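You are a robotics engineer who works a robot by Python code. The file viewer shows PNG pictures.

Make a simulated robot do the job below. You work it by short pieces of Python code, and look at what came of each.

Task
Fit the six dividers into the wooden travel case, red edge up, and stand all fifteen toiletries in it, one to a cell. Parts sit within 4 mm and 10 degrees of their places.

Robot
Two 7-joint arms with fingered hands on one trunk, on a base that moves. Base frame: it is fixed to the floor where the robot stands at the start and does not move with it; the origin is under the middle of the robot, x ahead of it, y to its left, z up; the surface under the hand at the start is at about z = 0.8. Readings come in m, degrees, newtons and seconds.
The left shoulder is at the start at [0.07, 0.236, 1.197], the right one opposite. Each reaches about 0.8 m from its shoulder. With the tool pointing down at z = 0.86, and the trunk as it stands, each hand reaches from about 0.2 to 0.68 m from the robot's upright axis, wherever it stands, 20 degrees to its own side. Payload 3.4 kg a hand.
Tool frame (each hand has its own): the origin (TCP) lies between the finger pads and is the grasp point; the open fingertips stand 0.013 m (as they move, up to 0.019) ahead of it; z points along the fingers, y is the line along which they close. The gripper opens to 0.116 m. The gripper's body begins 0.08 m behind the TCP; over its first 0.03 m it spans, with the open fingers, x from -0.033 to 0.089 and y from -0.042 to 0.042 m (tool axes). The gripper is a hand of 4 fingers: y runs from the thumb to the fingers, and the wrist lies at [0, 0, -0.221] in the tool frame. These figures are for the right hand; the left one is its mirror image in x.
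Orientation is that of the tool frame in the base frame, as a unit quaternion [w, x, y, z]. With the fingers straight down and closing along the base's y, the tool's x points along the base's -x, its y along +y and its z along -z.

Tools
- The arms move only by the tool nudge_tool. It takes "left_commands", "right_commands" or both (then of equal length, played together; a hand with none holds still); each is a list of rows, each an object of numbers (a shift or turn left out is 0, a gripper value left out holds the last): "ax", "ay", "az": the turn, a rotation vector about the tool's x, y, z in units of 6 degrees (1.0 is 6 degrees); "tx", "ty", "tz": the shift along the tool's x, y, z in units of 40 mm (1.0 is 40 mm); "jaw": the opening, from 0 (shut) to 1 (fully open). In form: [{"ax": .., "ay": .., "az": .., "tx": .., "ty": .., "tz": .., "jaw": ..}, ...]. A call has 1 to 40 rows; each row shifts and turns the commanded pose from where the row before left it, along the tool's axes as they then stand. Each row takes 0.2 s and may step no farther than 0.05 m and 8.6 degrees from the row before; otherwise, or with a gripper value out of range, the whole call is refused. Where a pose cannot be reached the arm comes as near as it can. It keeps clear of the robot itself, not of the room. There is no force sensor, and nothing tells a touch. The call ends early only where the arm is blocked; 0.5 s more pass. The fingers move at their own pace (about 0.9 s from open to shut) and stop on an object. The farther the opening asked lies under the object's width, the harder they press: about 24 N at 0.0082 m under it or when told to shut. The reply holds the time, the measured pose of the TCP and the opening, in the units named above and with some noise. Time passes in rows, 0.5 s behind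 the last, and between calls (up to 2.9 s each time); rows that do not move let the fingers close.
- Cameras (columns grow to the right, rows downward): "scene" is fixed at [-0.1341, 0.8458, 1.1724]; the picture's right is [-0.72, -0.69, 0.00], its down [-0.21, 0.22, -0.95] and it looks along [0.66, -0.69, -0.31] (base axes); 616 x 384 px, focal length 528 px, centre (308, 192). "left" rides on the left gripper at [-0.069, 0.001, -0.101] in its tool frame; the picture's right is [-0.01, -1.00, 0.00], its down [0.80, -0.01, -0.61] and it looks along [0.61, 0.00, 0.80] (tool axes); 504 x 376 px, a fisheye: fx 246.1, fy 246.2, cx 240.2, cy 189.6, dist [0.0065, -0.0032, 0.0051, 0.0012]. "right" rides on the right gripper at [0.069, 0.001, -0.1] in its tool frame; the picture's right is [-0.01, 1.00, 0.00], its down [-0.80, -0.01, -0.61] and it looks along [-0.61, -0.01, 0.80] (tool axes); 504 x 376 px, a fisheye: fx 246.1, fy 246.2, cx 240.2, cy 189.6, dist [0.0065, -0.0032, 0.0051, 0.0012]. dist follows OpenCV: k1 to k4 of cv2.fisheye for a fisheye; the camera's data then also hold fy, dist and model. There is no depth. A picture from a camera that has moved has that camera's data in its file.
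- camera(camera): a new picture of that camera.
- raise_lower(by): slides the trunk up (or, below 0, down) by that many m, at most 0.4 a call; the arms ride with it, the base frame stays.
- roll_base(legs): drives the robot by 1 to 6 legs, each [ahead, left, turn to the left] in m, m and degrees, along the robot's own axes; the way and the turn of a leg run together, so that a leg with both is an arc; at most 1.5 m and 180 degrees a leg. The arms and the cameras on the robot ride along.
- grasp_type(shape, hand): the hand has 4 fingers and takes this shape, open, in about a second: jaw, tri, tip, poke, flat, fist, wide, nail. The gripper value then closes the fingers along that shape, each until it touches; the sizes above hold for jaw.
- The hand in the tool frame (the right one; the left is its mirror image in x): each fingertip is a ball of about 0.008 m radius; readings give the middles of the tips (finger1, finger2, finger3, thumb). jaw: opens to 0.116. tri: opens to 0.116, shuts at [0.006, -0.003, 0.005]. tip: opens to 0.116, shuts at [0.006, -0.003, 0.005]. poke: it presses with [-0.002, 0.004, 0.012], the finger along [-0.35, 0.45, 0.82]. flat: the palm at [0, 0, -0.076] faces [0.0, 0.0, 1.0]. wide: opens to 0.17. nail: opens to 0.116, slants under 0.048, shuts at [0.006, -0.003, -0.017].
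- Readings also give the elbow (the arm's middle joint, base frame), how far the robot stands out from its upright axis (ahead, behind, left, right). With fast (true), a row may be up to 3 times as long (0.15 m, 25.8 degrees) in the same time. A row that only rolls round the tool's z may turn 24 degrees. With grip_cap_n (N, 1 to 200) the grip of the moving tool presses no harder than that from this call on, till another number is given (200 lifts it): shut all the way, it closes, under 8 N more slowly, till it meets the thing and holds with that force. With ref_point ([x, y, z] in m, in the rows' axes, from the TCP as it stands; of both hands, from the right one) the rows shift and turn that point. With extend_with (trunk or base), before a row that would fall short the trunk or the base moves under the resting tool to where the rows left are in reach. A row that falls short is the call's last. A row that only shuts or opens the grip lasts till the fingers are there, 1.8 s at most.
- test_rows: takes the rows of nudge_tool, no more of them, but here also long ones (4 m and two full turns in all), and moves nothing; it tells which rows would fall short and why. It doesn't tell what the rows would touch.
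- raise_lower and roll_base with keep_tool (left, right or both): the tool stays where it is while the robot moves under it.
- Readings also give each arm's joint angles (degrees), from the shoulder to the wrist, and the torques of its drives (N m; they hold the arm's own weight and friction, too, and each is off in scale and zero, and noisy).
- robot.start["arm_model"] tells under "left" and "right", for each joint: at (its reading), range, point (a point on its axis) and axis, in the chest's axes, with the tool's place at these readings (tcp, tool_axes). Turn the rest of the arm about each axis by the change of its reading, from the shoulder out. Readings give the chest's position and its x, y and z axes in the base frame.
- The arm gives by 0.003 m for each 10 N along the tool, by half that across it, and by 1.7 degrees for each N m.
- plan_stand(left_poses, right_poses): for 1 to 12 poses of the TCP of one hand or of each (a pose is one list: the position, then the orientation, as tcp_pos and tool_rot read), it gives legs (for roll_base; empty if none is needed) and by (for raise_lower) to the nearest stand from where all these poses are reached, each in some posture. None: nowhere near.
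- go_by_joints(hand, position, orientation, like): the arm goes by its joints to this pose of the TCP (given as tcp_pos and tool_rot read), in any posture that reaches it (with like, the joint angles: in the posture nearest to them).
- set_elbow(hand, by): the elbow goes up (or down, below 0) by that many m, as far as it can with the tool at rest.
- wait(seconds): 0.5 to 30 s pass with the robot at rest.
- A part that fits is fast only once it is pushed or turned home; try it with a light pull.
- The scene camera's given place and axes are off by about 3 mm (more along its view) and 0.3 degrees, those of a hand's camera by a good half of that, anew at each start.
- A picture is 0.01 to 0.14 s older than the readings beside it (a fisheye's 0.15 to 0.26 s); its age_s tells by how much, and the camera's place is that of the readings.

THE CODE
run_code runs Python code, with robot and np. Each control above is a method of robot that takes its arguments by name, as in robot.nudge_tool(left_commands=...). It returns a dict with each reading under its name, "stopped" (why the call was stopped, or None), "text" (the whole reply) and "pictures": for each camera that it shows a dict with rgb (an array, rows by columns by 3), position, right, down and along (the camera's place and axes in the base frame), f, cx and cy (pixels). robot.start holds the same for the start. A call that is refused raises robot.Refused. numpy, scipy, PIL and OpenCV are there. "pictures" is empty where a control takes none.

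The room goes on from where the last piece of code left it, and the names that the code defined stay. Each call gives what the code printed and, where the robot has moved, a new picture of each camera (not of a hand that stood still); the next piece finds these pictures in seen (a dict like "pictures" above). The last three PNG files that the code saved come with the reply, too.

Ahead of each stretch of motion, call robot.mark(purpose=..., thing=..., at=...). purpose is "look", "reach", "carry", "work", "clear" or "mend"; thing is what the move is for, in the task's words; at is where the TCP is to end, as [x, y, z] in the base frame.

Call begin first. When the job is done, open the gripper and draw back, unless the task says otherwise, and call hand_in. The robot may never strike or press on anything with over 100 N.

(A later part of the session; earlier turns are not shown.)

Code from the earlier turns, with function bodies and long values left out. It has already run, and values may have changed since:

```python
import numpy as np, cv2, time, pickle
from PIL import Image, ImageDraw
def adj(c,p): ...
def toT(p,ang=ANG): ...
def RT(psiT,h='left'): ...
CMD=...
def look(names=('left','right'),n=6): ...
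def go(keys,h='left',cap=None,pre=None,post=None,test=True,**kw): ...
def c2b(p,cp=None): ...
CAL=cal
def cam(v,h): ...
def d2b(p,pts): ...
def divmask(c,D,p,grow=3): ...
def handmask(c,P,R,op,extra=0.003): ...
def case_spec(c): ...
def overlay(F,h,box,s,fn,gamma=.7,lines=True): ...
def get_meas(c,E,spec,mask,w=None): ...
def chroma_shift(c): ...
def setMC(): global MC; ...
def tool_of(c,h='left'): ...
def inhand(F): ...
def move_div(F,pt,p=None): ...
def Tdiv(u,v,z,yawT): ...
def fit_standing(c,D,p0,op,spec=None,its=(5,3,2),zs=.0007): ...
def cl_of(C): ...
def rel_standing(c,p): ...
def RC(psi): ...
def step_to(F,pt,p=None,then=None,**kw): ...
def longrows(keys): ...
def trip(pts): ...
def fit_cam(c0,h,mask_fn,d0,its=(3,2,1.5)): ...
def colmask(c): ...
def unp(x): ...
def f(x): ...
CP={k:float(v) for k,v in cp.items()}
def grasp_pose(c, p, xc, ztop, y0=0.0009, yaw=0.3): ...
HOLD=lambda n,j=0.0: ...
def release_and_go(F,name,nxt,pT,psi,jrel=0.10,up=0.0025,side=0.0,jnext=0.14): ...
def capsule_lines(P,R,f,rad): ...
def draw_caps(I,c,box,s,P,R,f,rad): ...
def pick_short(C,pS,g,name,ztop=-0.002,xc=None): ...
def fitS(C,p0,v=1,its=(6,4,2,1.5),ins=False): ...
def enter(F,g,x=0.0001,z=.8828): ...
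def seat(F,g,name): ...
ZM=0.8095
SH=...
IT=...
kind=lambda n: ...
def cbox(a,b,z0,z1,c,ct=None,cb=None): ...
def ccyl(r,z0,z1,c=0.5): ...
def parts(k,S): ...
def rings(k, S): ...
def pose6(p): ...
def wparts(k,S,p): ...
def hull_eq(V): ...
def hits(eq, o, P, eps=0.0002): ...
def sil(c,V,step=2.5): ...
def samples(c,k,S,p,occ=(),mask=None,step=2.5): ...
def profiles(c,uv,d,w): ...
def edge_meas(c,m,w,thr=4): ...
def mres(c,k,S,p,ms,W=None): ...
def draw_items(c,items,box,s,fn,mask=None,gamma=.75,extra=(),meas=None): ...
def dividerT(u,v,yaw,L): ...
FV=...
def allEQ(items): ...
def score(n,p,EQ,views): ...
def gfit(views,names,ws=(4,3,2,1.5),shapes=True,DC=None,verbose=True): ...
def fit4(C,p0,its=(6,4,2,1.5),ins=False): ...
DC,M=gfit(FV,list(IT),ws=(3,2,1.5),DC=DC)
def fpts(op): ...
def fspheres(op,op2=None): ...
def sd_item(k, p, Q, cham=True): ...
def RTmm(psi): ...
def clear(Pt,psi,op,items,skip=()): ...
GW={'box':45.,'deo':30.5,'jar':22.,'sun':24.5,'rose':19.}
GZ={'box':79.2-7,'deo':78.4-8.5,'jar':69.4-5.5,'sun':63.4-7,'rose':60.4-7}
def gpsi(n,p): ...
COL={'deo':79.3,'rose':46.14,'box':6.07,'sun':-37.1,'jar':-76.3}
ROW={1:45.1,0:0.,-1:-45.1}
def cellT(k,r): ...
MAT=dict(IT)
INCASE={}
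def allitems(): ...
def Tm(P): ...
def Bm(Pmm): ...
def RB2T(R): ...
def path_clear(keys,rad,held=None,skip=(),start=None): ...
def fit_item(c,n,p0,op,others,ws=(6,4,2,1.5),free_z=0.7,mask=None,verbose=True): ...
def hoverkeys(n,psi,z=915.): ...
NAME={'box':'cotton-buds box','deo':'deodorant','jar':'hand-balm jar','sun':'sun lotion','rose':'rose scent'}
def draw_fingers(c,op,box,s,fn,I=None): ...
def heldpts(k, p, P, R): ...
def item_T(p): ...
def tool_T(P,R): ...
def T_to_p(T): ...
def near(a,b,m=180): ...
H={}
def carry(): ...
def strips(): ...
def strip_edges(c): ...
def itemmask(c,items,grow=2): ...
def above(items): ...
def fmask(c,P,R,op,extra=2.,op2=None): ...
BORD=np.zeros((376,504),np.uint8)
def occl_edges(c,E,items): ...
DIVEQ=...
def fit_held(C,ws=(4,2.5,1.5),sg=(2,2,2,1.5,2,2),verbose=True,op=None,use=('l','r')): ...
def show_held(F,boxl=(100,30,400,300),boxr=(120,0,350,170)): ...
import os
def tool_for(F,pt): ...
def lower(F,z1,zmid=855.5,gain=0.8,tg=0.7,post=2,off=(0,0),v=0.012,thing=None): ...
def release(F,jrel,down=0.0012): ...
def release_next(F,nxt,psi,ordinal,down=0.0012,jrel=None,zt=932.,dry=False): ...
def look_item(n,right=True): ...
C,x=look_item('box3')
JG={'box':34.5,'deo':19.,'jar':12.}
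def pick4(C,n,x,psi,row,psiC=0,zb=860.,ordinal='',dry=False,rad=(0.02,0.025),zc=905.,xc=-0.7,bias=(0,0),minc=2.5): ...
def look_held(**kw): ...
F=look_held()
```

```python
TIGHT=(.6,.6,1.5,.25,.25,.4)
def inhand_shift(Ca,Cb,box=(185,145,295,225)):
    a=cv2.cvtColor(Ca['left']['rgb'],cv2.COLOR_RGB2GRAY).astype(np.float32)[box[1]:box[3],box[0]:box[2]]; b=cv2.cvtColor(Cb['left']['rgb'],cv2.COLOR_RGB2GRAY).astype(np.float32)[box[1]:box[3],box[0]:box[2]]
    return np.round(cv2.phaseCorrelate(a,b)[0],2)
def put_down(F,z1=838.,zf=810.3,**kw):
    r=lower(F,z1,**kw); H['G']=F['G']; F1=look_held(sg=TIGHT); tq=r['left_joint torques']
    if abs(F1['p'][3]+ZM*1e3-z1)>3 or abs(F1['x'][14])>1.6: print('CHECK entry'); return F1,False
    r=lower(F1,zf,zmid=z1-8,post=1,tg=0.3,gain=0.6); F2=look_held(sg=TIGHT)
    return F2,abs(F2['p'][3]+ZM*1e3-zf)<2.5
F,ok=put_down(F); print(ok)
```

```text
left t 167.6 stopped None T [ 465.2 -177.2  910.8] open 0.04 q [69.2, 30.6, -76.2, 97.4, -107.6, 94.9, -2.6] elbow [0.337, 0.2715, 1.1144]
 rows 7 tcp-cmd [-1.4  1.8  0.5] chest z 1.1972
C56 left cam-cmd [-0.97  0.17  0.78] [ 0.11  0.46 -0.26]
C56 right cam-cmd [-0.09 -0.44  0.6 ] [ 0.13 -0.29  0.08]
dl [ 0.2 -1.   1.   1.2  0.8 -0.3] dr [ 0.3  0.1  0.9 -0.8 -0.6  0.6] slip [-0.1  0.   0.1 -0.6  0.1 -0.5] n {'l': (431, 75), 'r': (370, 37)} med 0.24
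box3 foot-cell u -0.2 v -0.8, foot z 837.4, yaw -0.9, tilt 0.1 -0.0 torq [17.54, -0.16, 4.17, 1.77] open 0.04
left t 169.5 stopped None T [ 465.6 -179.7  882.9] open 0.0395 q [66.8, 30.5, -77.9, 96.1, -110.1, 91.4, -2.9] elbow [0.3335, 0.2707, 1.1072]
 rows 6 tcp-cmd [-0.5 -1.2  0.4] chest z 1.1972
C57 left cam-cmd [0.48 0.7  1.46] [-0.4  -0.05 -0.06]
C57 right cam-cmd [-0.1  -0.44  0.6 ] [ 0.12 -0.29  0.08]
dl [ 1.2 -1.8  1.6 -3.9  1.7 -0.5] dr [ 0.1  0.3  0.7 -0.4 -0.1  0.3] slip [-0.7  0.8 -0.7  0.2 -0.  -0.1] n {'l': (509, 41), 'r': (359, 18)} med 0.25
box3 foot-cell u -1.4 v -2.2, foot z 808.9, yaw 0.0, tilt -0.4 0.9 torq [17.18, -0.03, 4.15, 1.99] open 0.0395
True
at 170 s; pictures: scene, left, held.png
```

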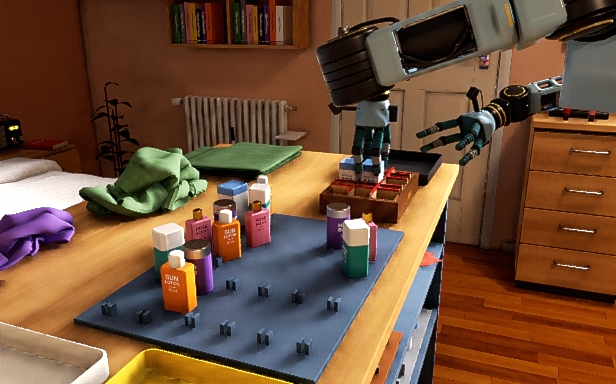

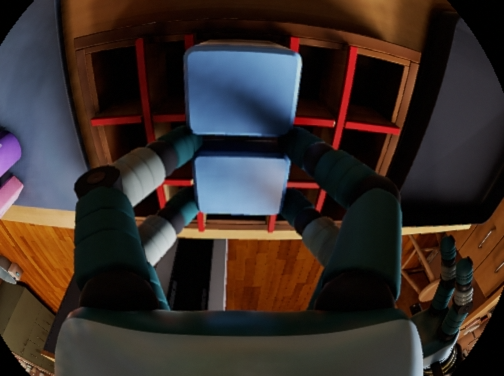

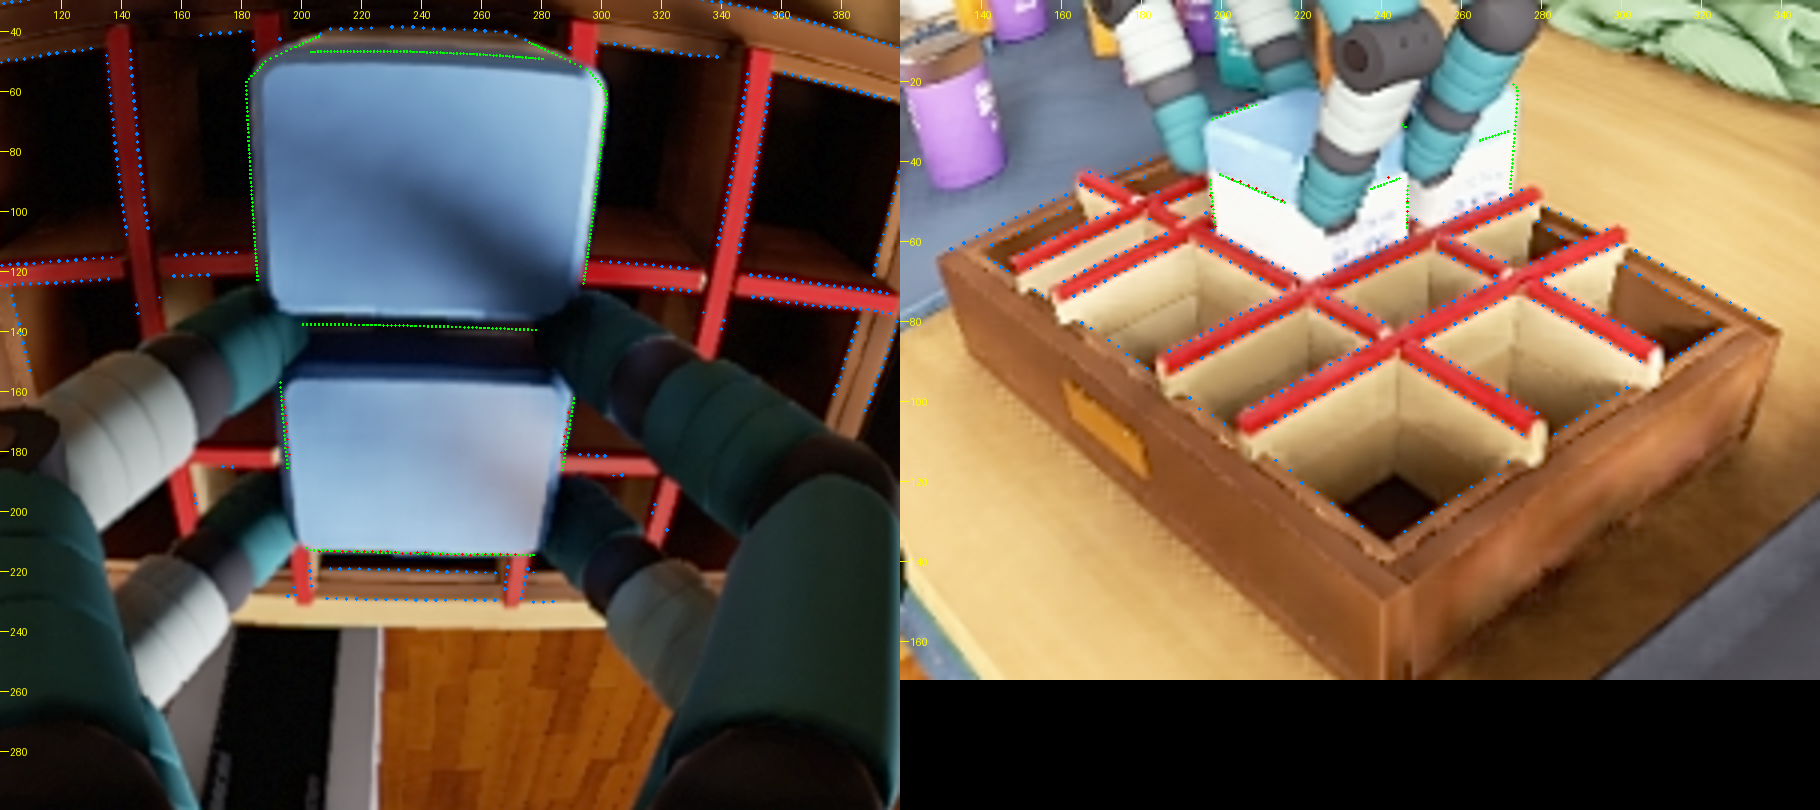

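```python
p=MAT['box2']
for gz in (66,69,72):
    for op in (52,55,57):
        print(gz,op,[(xc,round(clear(np.array((p[0],p[1],ZM*1e3+gz+5))-RTmm(p[2]-90)[:,0]*xc,p[2]-90,op,MAT,['box2'])[0],1)) for xc in (-0.7,1)])
r=release_next(F,'box2',-11.7,'third',down=0.0005)
C,x=look_item('box2')
```

```text
66 52 [(-0.7, np.float64(2.9)), (1, np.float64(2.9))]
66 55 [(-0.7, np.float64(1.9)), (1, np.float64(1.6))]
66 57 [(-0.7, np.float64(1.1)), (1, np.float64(0.7))]
69 52 [(-0.7, np.float64(2.9)), (1, np.float64(4.2))]
69 55 [(-0.7, np.float64(3.5)), (1, np.float64(3.2))]
69 57 [(-0.7, np.float64(2.7)), (1, np.float64(2.4))]
72 52 [(-0.7, np.float64(2.9)), (1, np.float64(4.2))]
72 55 [(-0.7, np.float64(4.0)), (1, np.float64(5.2))]
72 57 [(-0.7, np.float64(4.7)), (1, np.float64(4.5))]
path (np.float64(6.5), 'box1', array([ 467., -179.,  890.])) (np.float64(3.5), 'box3', array([ 467., -179.,  882.]))
left t 170.7 stopped None T [ 465.6 -179.7  883.1] open 0.0547 q [66.8, 30.5, -77.9, 96.1, -110.1, 91.4, -2.9] elbow [0.3344, 0.2698, 1.1049]
 rows 2 tcp-cmd [-1.1 -0.5  1.7] chest z 1.1972
left t 174.5 stopped None T [658.9  51.3 920.4] open 0.0561 q [72.4, 50.5, -71.6, 68.4, -102.6, 90.2, -63.5] elbow [0.2882, 0.3478, 1.1461]
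 rows 15 tcp-cmd [-1.3  1.7  5.4] chest z 1.198
C58 left cam-cmd [-1.21  1.16  6.64] [ 0.51 -0.24  0.14]
C58 right cam-cmd [ 0.69  2.2  -0.56] [ 0.26 -0.31  0.09]
box2 fit [661.6  48.1  78.1   0.3] was [660.2  49.6  78.3] n 134 med 0.26
at 174 s; pictures: scene, left, item.png
```

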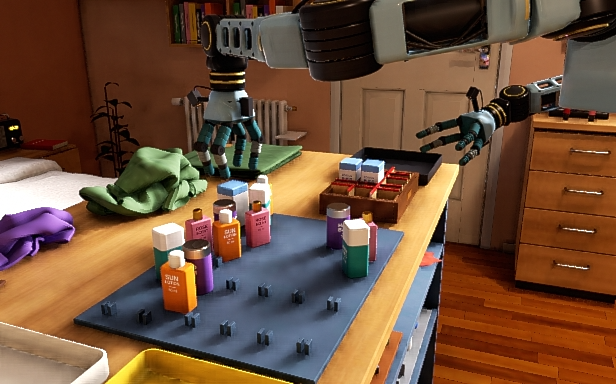

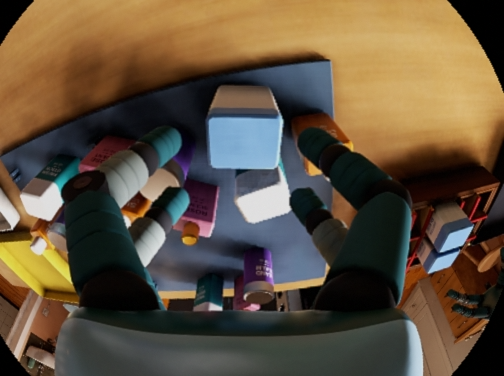

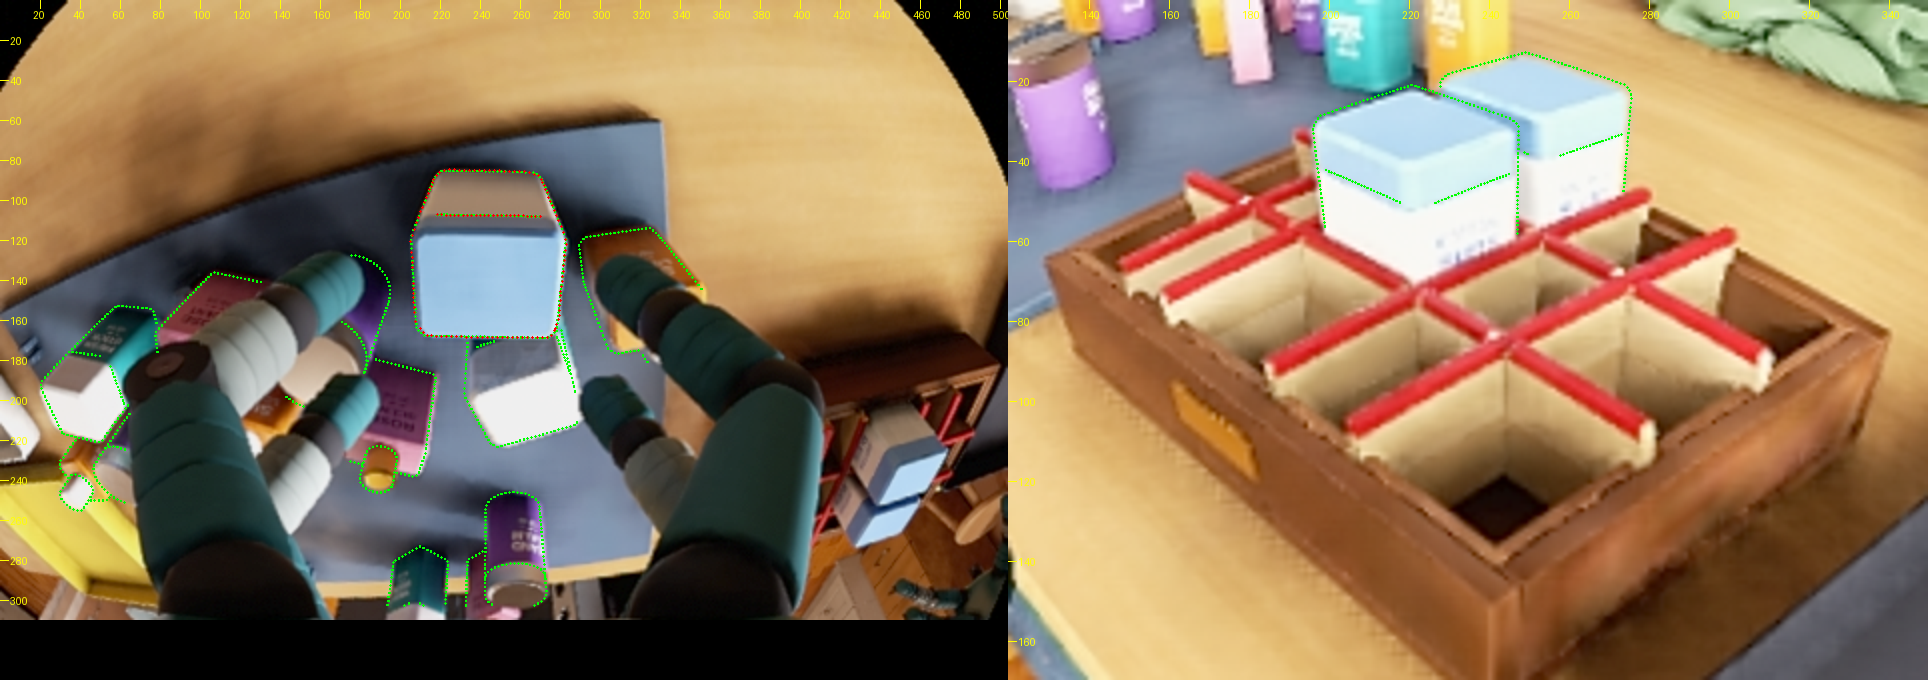

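```python
c=cl_of(C); P,R=tool_of(c); m=fmask(c,P,R,57)|BORD; MAT['box2']=list(x[:3])
for n in ['deo2','sun1','rose2','rose3','jar2','deo3']:
    xx_,_=fit_item(c,n,MAT[n],57,MAT,ws=(3,2,1.5),mask=m,free_z=.2)
    if n in('deo2','sun1'): MAT[n]=list(xx_[:3])
GZ['box']=71.5
pick4(C,'box2',x,-12,-1,ordinal='third',dry=True,bias=(-1.5,0),xc=0)
```

```text
deo2 fit [609.8  42.7 102.2   0. ] was [609.9  44.3 100.9] n 65 med 0.35
sun1 fit [630.8  -9.7  91.4  -0. ] was [629.7  -8.9  90.9] n 41 med 0.44
rose2 fit [580.5 112.7  64.3  -0. ] was [578.6 113.2  61.6] n 61 med 0.81
rose3 fit [649.6 179.9  63.2  -0. ] was [648.2 180.9  63.5] n 28 med 0.15
jar2 fit [636.5 119.6  -1.   -0. ] was [635.2 121.   -1. ] n 25 med 0.28
deo3 fit [641.9 267.4 160.7   0. ] was [643.3 263.7 161.1] n 54 med 0.5
descent (np.float64(3.8), 'sun1', array([661.,  48., 886.])) own (np.float64(5.2), 'box2', array([661.,  48., 886.])) carry (np.float64(2.7), 'deo2', array([661.,  48., 890.]))
not moved
at 174 s; pictures: none, as the robot has not moved
```

```python
r=pick4(C,'box2',x,-12,-1,ordinal='third',bias=(-1.5,0),xc=0.2,minc=2.0)
F=look_held()
```

```text
descent (np.float64(3.8), 'sun1', array([662.,  48., 886.])) own (np.float64(5.1), 'box2', array([662.,  48., 892.])) carry (np.float64(2.9), 'deo2', array([662.,  48., 890.]))
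left t 177.4 stopped None T [661.2  47.4 884.7] open 0.0397 q [69.3, 48.6, -72.4, 65.2, -103.3, 85.5, -65.1] elbow [0.2933, 0.3384, 1.1355]
 rows 7 tcp-cmd [-0.5 -0.2 -1.6] chest z 1.198
opening 39.699999999999996 [[-0.0194, 0.0255, 0.0045], [0.0188, 0.0269, 0.0055], [0.0191, -0.0277, 0.0052], [-0.0193, -0.0269, 0.0037]]
left t 181.6 stopped None T [ 420.6 -179.9  934.9] open 0.0397 q [70.1, 31.0, -75.8, 107.2, -105.7, 98.3, 5.5] elbow [0.3376, 0.2718, 1.1178]
 rows 18 tcp-cmd [ 1.8 -0.  -1.6] chest z 1.1981
C59 left cam-cmd [ 1.86  0.53 -2.79] [-0.07 -0.24 -0.1 ]
C59 right cam-cmd [-0.33  0.04  0.24] [ 0.16 -0.3   0.07]
dl [ 0.  -0.4  1.6  0.7  2.6  1. ] dr [0.5 0.3 0.8 0.5 0.1 0.9] slip [-0.8  0.3  1.4  0.2 -0.4 -0.4] n {'l': (501, 95), 'r': (287, 78)} med 0.3
box2 foot-cell u -0.5 v -0.5, foot z 856.9, yaw -0.5, tilt 0.1 -0.1 torq [16.7, -0.29, 4.08, 1.65] open 0.0397
at 182 s; pictures: scene, left, held.png
```

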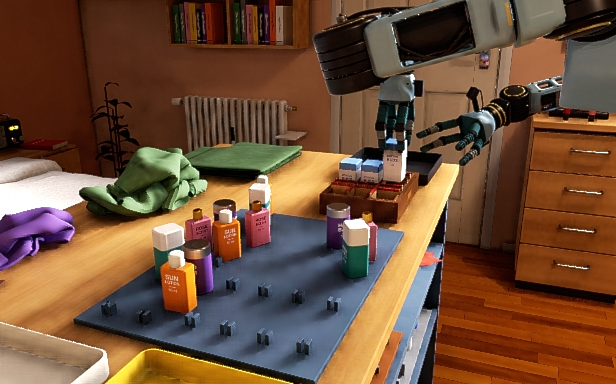

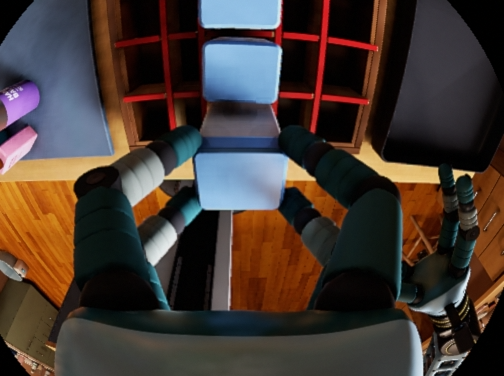

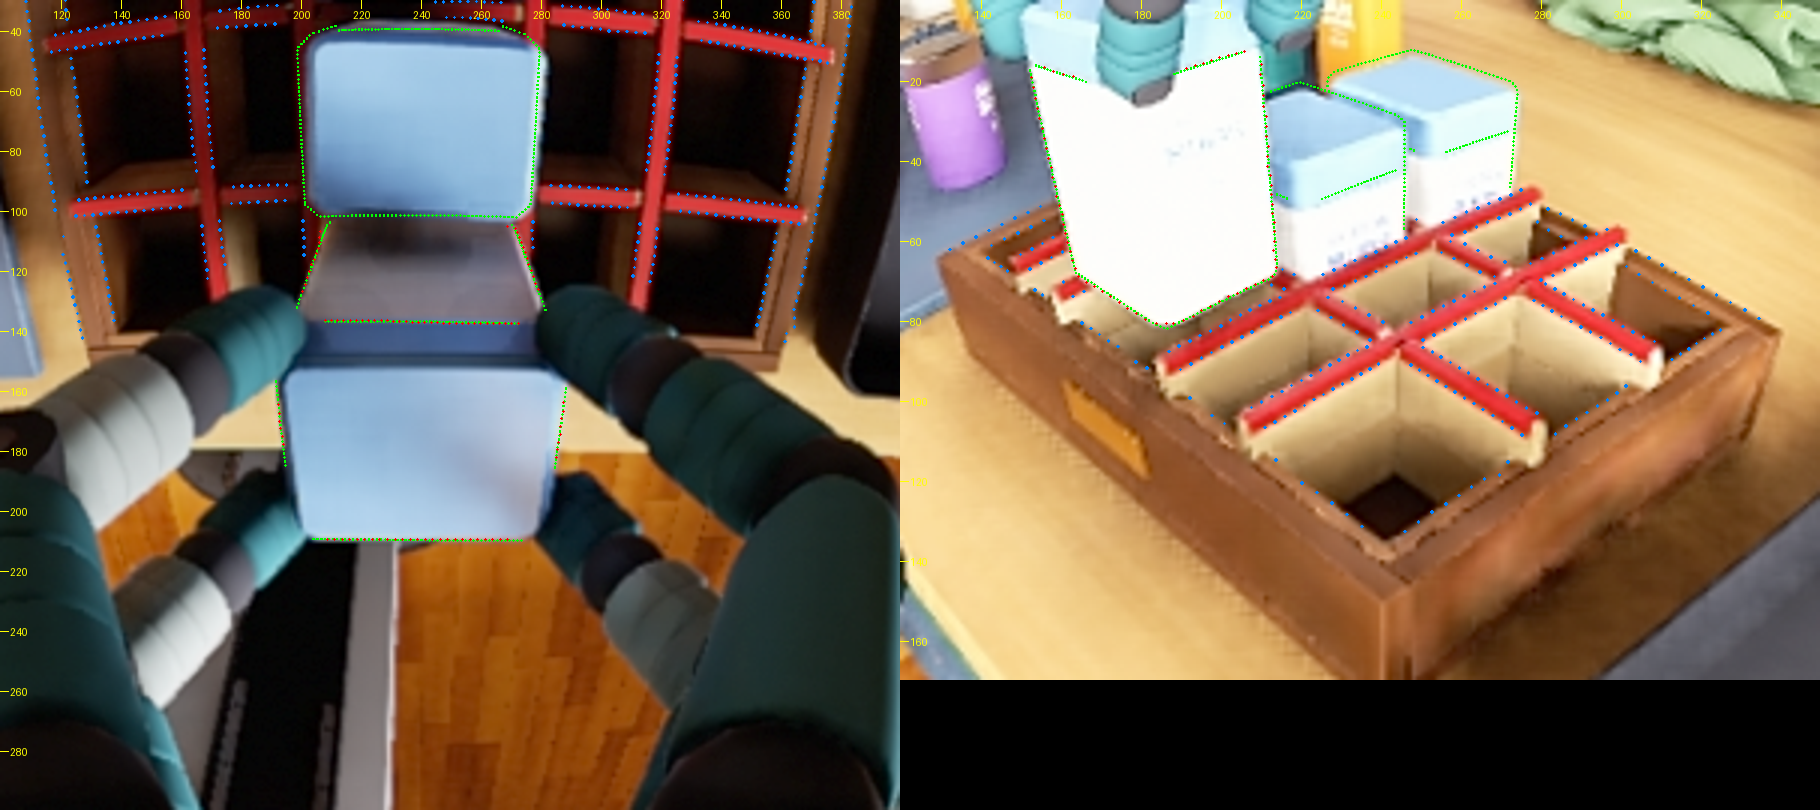

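```python
def cellT(k,r):
    q=toT(c2b((ROW[r]/1e3,COL[k]/1e3,0)))*1e3; return [q[0],q[1],CP['yaw']+(90 if k=='box' else 0),-0.2]
for n in INCASE: INCASE[n][3]=-0.2
r=lower(F,809.6,zmid=853,post=1,off=(0.2,0.3)); H['G']=F['G']
F=look_held(sg=TIGHT)
```

```text
left t 184.1 stopped None T [ 419.2 -177.3  888.8] open 0.0394 q [66.0, 31.3, -79.1, 105.4, -110.3, 93.1, 4.7] elbow [0.3347, 0.2719, 1.1013]
 rows 9 tcp-cmd [-1.6  1.6  4.1] chest z 1.1981
C60 left cam-cmd [-1.97  0.55  3.83] [0.12 0.33 0.07]
C60 right cam-cmd [-0.07  0.23  0.12] [ 0.15 -0.28  0.07]
dl [-0.2 -1.9  2.2  0.3  2.8  1.7] dr [ 0.6  0.4  0.2 -0.3 -0.7  1. ] slip [ 0.1 -0.1  0.1 -0.1 -0.   0.2] n {'l': (568, 50), 'r': (277, 29)} med 0.38
box2 foot-cell u -1.8 v 0.5, foot z 810.6, yaw 0.2, tilt 0.0 0.2 torq [14.08, -1.34, 3.48, 2.73] open 0.0394
at 184 s; pictures: scene, left, held.png
```

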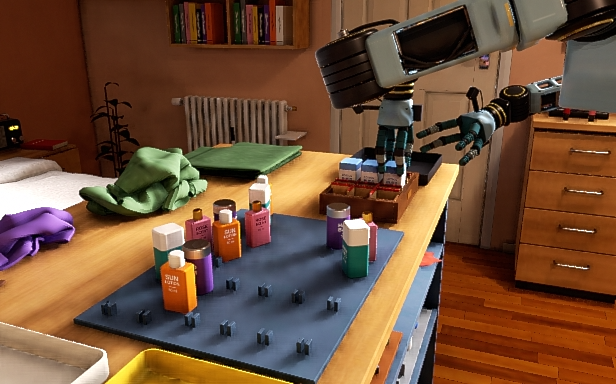

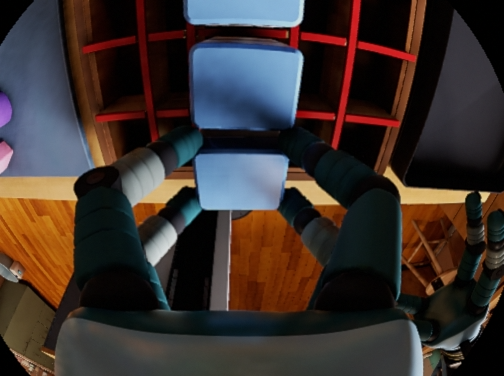

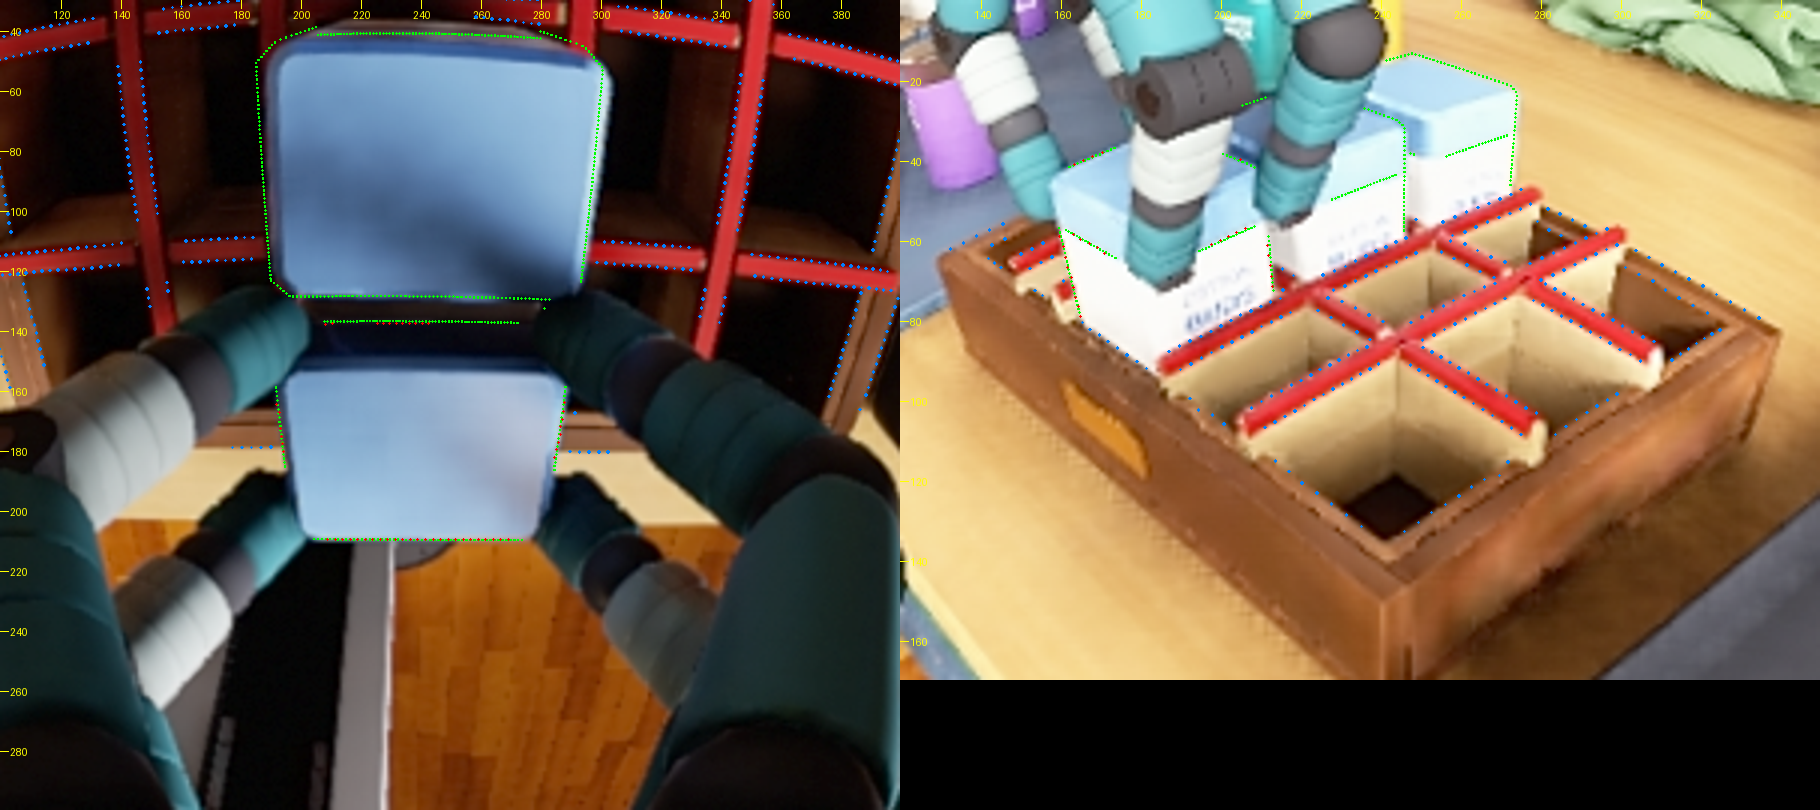

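```python
for n in ['deo1','deo2','deo3']:
    p=MAT[n]; print(n,[(gz,clear((p[0],p[1],ZM*1e3+gz+5),p[2],42.5,MAT,[n])) for gz in (66.4,70)])
p=cellT('deo',0); print(clear((p[0],p[1],ZM*1e3+66.4+5),p[2],40,{**INCASE,'box2':cellT('box',-1)}))
r=release_next(F,'deo3',-19,'first',down=-0.001)
C,x=look_item('deo3')
```

```text
deo1 [(66.4, (np.float64(3.3289631123500847), 'rose1')), (70, (np.float64(5.706897116131877), 'rose1'))]
deo2 [(66.4, (np.float64(13.716713296544388), 'sun1')), (70, (np.float64(14.834061782437391), 'sun1'))]
deo3 [(66.4, (np.float64(20.730209872425334), 'rose3')), (70, (np.float64(22.2647446828949), 'rose3'))]
(np.float64(7.32263710453088), 'box3')
path (np.float64(7.2), 'box3', array([ 419., -178.,  886.])) (np.float64(3.7), 'box2', array([ 419., -178.,  892.]))
left t 185.5 stopped None T [ 418.8 -179.1  888.9] open 0.0554 q [66.1, 31.2, -79.0, 105.2, -110.0, 93.2, 4.5] elbow [0.3347, 0.2719, 1.1013]
 rows 2 tcp-cmd [-0.3 -0.6  2.2] chest z 1.1981
left t 190.6 stopped None T [643.8 262.9 916. ] open 0.0426 q [64.2, 72.7, -65.9, 65.1, -96.8, 86.1, -96.1] elbow [0.2018, 0.4072, 1.161]
 rows 20 tcp-cmd [ 0.4 -0.8  1. ] chest z 1.1982
C61 left cam-cmd [ 1.31 -0.01  1.4 ] [ 0.24 -0.08 -0.2 ]
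C61 right cam-cmd [0.22 1.32 0.12] [ 0.14 -0.3   0.13]
deo3 fit [644.6 262.9 162.3  -0.1] was [643.3 263.7 161.1] n 57 med 0.48
at 191 s; pictures: scene, left, item.png
```

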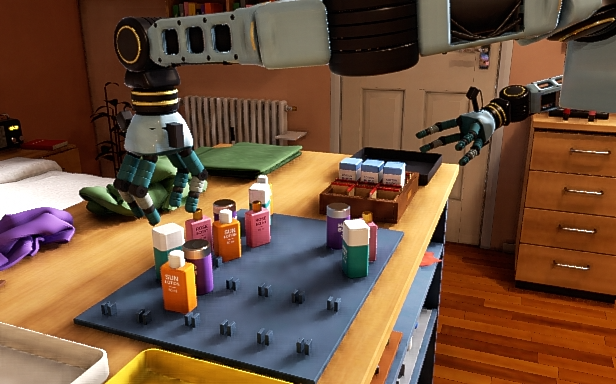

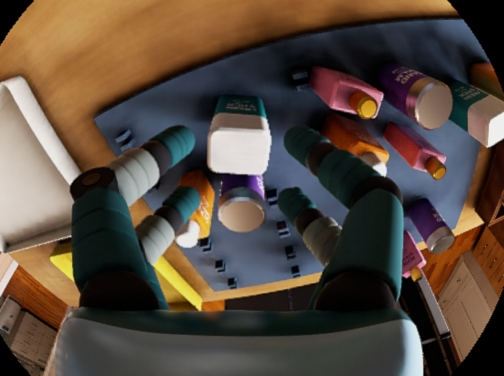

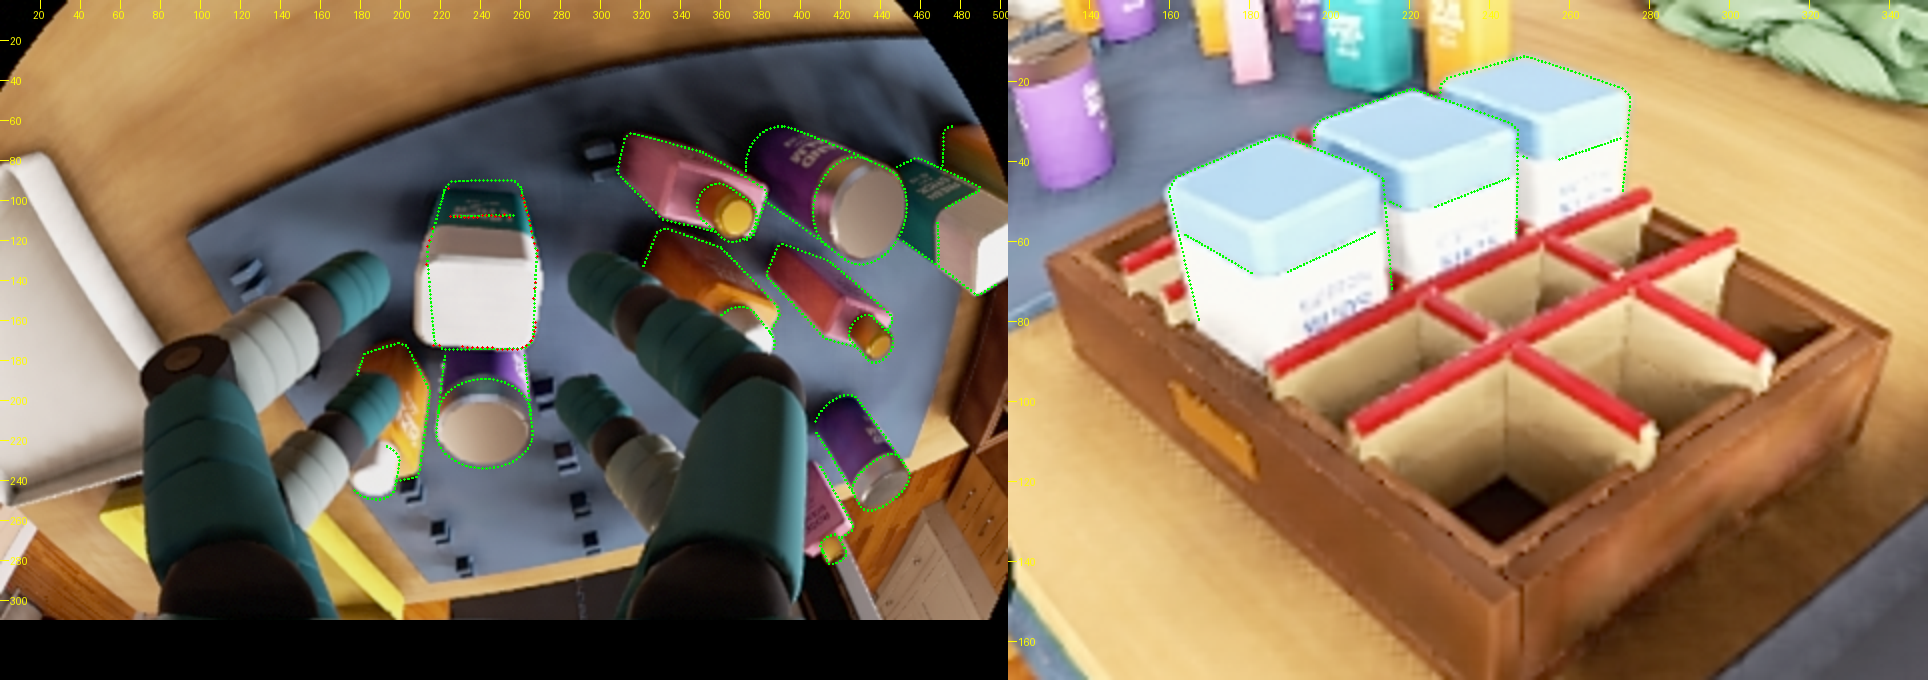

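```python
c=cl_of(C); P,R=tool_of(c); m=fmask(c,P,R,42.5)|BORD
x,ms=fit_item(c,'deo3',[643,264.5,72],42.5,MAT,mask=m)
draw_items(c,{**MAT,'deo3':x},(170,70,310,200),6,'a.png',meas=ms)
FV['C58']=(cam('C58','left'),fmask(cam('C58','left'),*tool_of(cam('C58','left')),57)|BORD,[hull_eq(wparts('box',SH['box'],[661.6,48.1,78.1])[0])],['box1','box2','box3'])
FV['C48']=(cam('C48','left'),fmask(cam('C48','left'),*tool_of(cam('C48','left')),57)|BORD,[],[])
FV['C61']=(c,m,[],['box1','box2','box3'])
FV['C54']=(cam('C54','left'),fmask(cam('C54','left'),*tool_of(cam('C54','left')),57)|BORD,[],['box1'])
IT['deo3']=list(x[:3]); EQ=allEQ(IT); vs={k:(adj(FV[k][0],DC.get(k,np.zeros(6))),)+FV[k][1:] for k in FV}
for n in ['deo1','deo2','deo3']:
    print(n,[max((round(score(n,[IT[n][0]+du,IT[n][1]+dv,IT[n][2]+a],EQ,vs)),du,dv) for du in(-1.5,0,1.5) for dv in(-1.5,0,1.5)) for a in (0,90)])
```

```text
deo3 fit [643.7 265.2  66.7   0.2] was [643.  264.5  72. ] n 117 med 0.36
deo1 [(969, 0, 0), (671, 1.5, 0)]
deo2 [(1148, 0, -1.5), (777, 1.5, 0)]
deo3 [(915, -1.5, 0), (594, 0, -1.5)]
at 191 s; pictures: a.png
```

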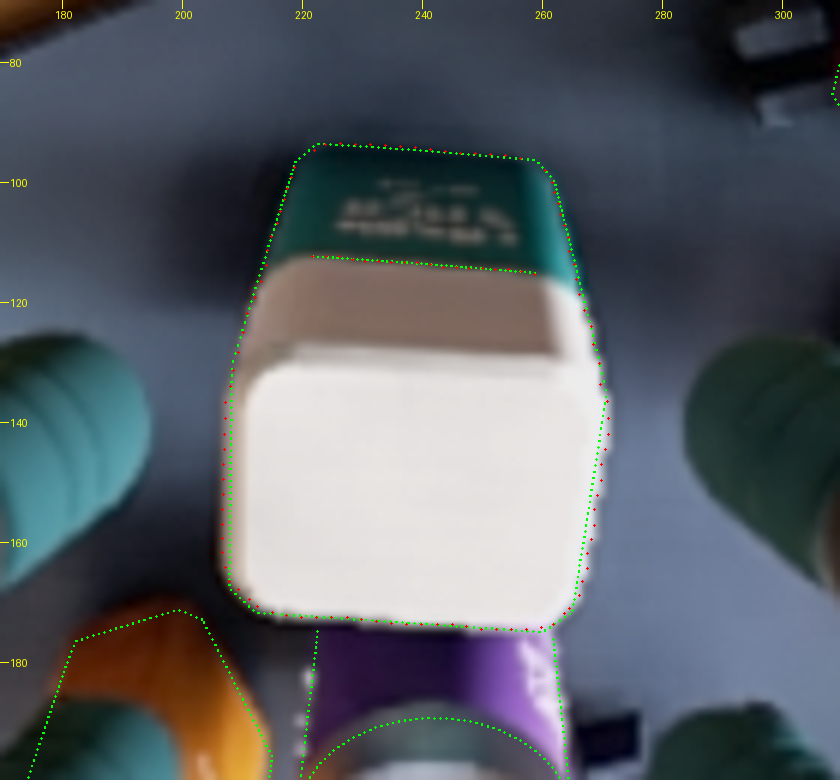

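```python
SH['deo'].update(a=37.2,b=31.5,c=3.2)
_gpsi=gpsi; ACR=set(['deo3'])
def gpsi(n,p): return p[2]+(90 if (kind(n)=='box' or n in ACR) else 0)
JG['deo']=22.; GW['deo']=30.5
r=pick4(C,'deo3',x,-23,1,psiC=-90,ordinal='first',xc=0)
F=look_held()
```

```text
descent (np.float64(21.1), 'jar3', array([644., 265., 885.])) own (np.float64(3.3), 'deo3', array([644., 265., 890.])) carry (np.float64(16.9), 'sun2', array([615., 185., 976.]))
left t 193.6 stopped None T [644.1 264.3 883.2] open 0.0259 q [63.8, 71.8, -71.6, 63.1, -94.1, 80.3, -100.9] elbow [0.2076, 0.406, 1.1604]
 rows 7 tcp-cmd [ 0.5 -0.5  2.1] chest z 1.1983
opening 25.9 [[-0.0191, 0.0187, 0.0043], [0.0194, 0.0214, 0.0043], [0.0189, -0.0205, 0.0037], [-0.0188, -0.0157, 0.003]]
left t 198.4 stopped None T [ 509.2 -106.6  932.2] open 0.0259 q [71.7, 43.6, -74.8, 100.6, -102.8, 94.5, -102.4] elbow [0.3113, 0.3223, 1.1337]
 rows 19 tcp-cmd [ 0.2 -1.8  0.8] chest z 1.1986
C62 left cam-cmd [-0.15 -0.73 -0.36] [ 0.04 -0.15  0.17]
C62 right cam-cmd [-0.53  0.57 -0.45] [ 0.27 -0.19  0.09]
dl [-0.4  0.  -0.7 -0.3  1.4  1.5] dr [ 0.9 -0.1 -0.6 -0.9  1.6 -0.8] slip [-0.9 -0.1 -2.  -1.7 -0.8 -2.7] n {'l': (180, 83), 'r': (282, 15)} med 0.26
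deo3 foot-cell u 0.0 v -3.1, foot z 858.3, yaw -2.5, tilt -1.6 -0.8 torq [17.23, 0.41, 4.3, 1.05] open 0.0259
at 198 s; pictures: scene, left, held.png
```

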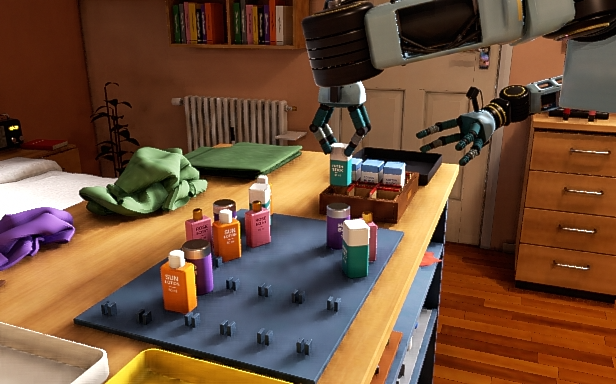

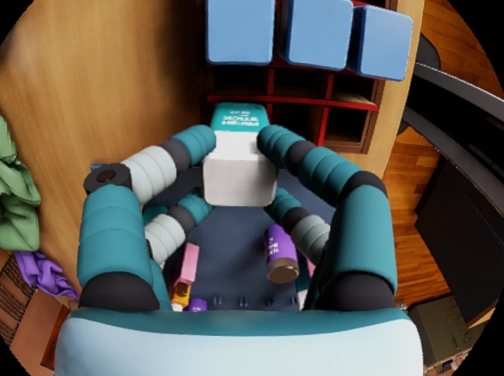

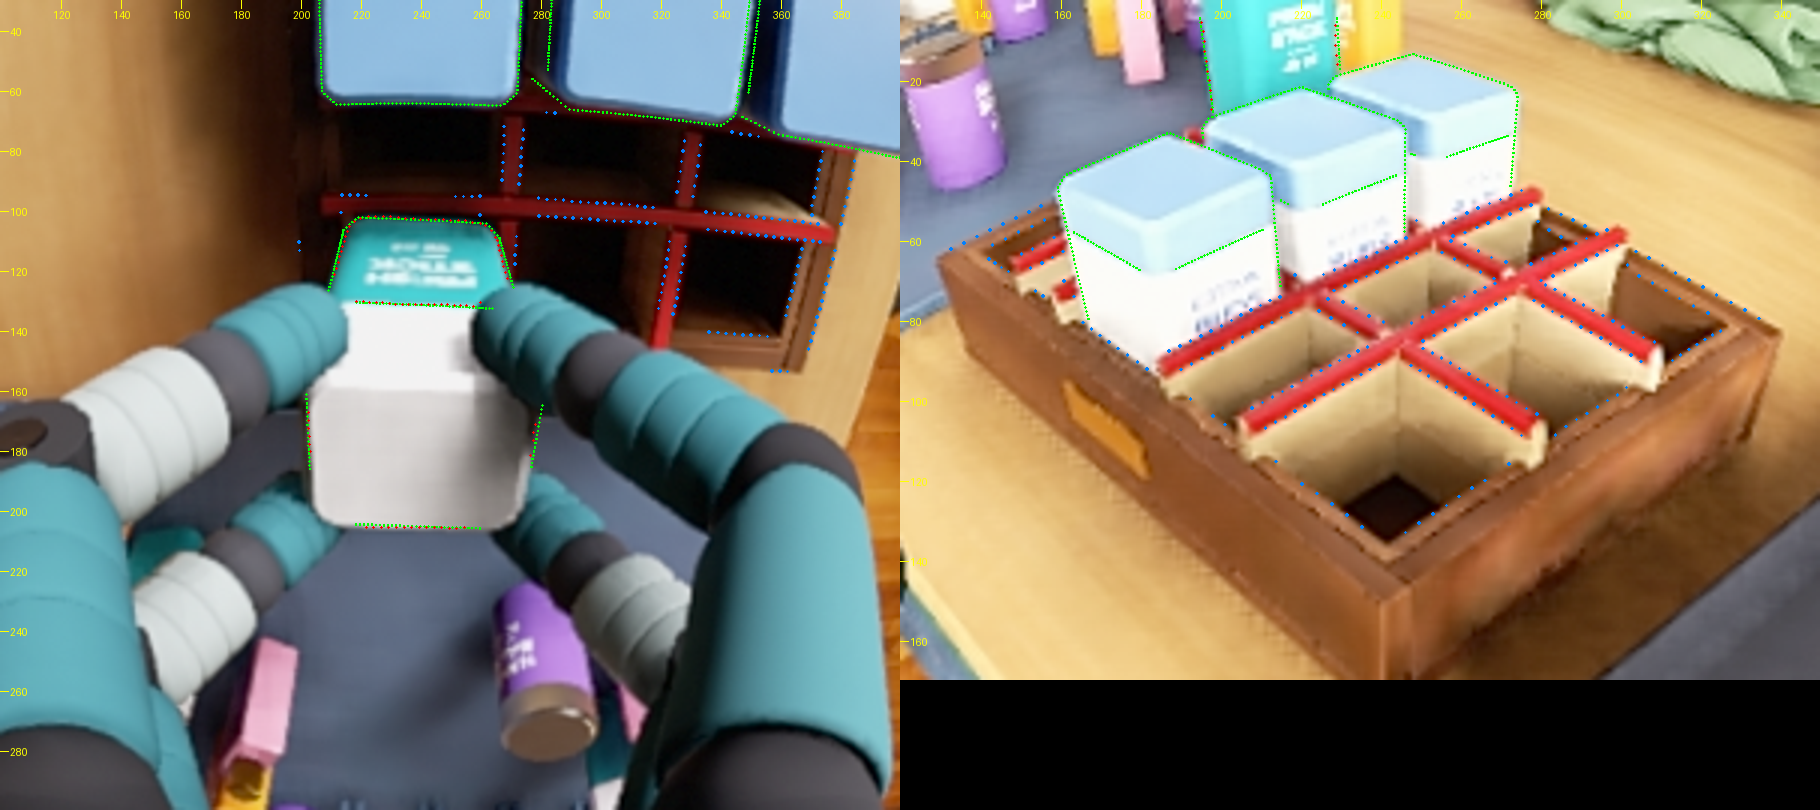

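```python
def put_down(F,z1=838.,zf=810.6,gain=0.9,**kw):
    r=lower(F,z1,gain=gain,**kw); H['G']=F['G']; F1=look_held(sg=(.8,.8,1.5,.4,.4,.8)); tq=r['left_joint torques']
    if abs(F1['p'][3]+ZM*1e3-z1)>3 or abs(F1['x'][14])>1.6: print('CHECK entry'); return F1,False
    r=lower(F1,zf,zmid=z1-8,post=1,tg=0.3,gain=0.6); F2=look_held(sg=TIGHT)
    return F2,abs(F2['p'][3]+ZM*1e3-zf)<2.5
r=lower(F,857.,zmid=857.,gain=0.9,post=2); H['G']=F['G']
F=look_held(sg=(1,1,1.5,1,1,1))
```

```text
left t 199.5 stopped None T [ 508.9 -103.9  933.4] open 0.0259 q [72.0, 43.1, -74.9, 99.7, -102.4, 95.7, -100.6] elbow [0.3106, 0.3239, 1.1387]
 rows 4 tcp-cmd [-0.8  0.7  3. ] chest z 1.1986
C63 left cam-cmd [-0.02  1.21  3.25] [-0.03 -0.1  -0.08]
C63 right cam-cmd [-0.56  0.47 -0.45] [ 0.27 -0.19  0.09]
dl [-1.  -1.2  1.2 -0.2 -0.3  2.9] dr [ 0.9 -0.2 -0.5 -1.   1.7 -0.8] slip [ 0.   0.2 -0.1 -0.2  0.  -0.5] n {'l': (215, 84), 'r': (283, 15)} med 0.28
deo3 foot-cell u 1.1 v 0.7, foot z 858.5, yaw -1.0, tilt -0.7 -0.2 torq [16.5, 0.84, 4.42, 1.56] open 0.0259
at 199 s; pictures: scene, held.png
```

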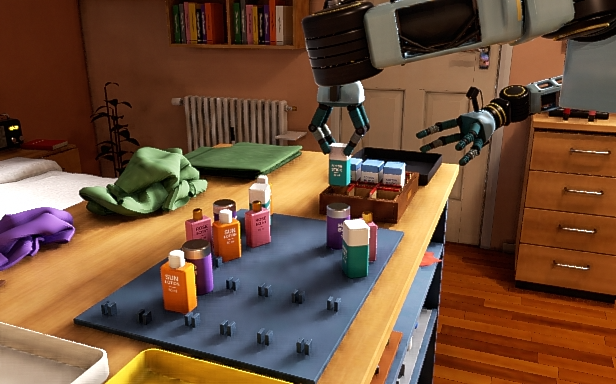

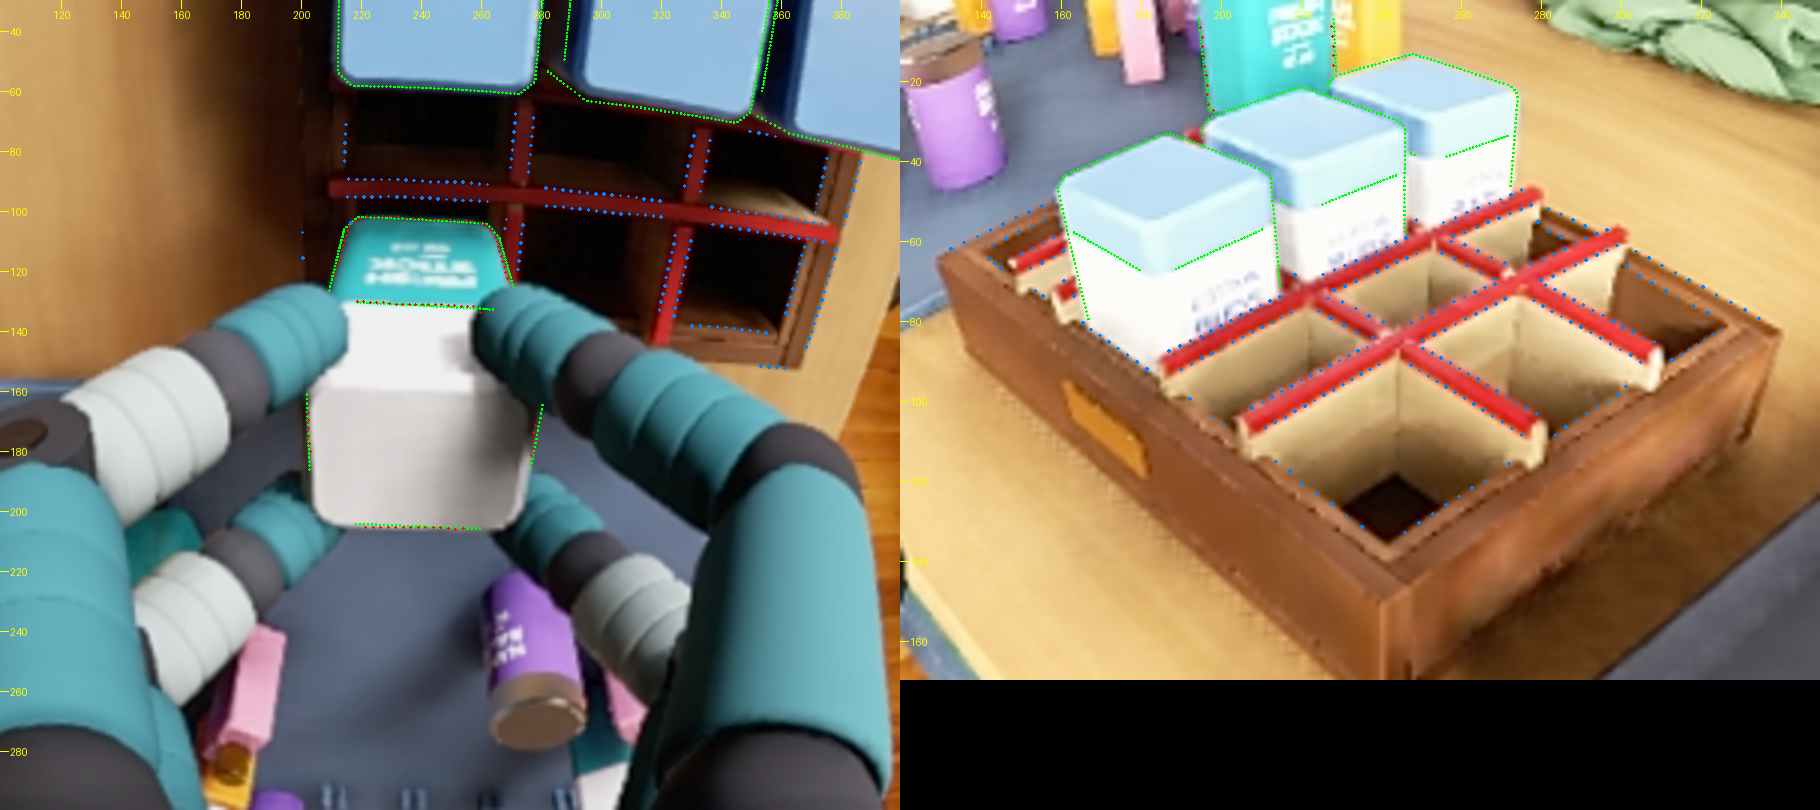

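```python
F,ok=put_down(F,gain=0.8,zf=810.3); print(ok)
```

```text
left t 200.9 stopped None T [ 508.1 -103.9  912.4] open 0.0259 q [70.3, 42.5, -76.2, 98.4, -104.1, 93.8, -100.5] elbow [0.3102, 0.3209, 1.1282]
 rows 7 tcp-cmd [-2.1  0.8  0.9] chest z 1.1986
C64 left cam-cmd [-0.31  0.01  1.95] [-0.08 -0.07 -0.14]
C64 right cam-cmd [-0.6   0.38 -0.45] [ 0.27 -0.18  0.09]
dl [-0.1  0.4  0.7  0.4 -1.2 -0.1] dr [ 0.9 -0.4 -0.4 -1.7  1.2 -1.2] slip [-0.1 -0.6  0.6  1.6 -0.2 -0.2] n {'l': (201, 61), 'r': (284, 26)} med 0.25
deo3 foot-cell u 0.4 v 2.0, foot z 840.3, yaw -0.6, tilt 1.3 -0.4 torq [16.27, 1.23, 4.1, 1.6] open 0.0259
left t 202.6 stopped None T [ 508.  -106.2  883.6] open 0.0259 q [67.6, 42.0, -77.7, 97.0, -106.5, 90.1, -100.6] elbow [0.3103, 0.3155, 1.1186]
 rows 7 tcp-cmd [-2.  -1.6  0.5] chest z 1.1979
C65 left cam-cmd [-1.69  0.2   2.02] [ 0.02 -0.18  0.3 ]
C65 right cam-cmd [-1.05  0.46 -0.23] [ 0.26 -0.22  0.09]
dl [-1.4 -1.4  0.4  0.2 -0.4  1.2] dr [ 1.1 -0.3 -0.2 -0.9  1.1 -0.8] slip [-0.2  0.1  0.2  0.  -0.1  0.2] n {'l': (146, 44), 'r': (285, 4)} med 0.21
deo3 foot-cell u -0.0 v -0.9, foot z 810.6, yaw 0.4, tilt -0.7 -0.3 torq [14.62, 0.01, 3.28, 1.08] open 0.0259
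True
at 203 s; pictures: scene, left, held.png
```

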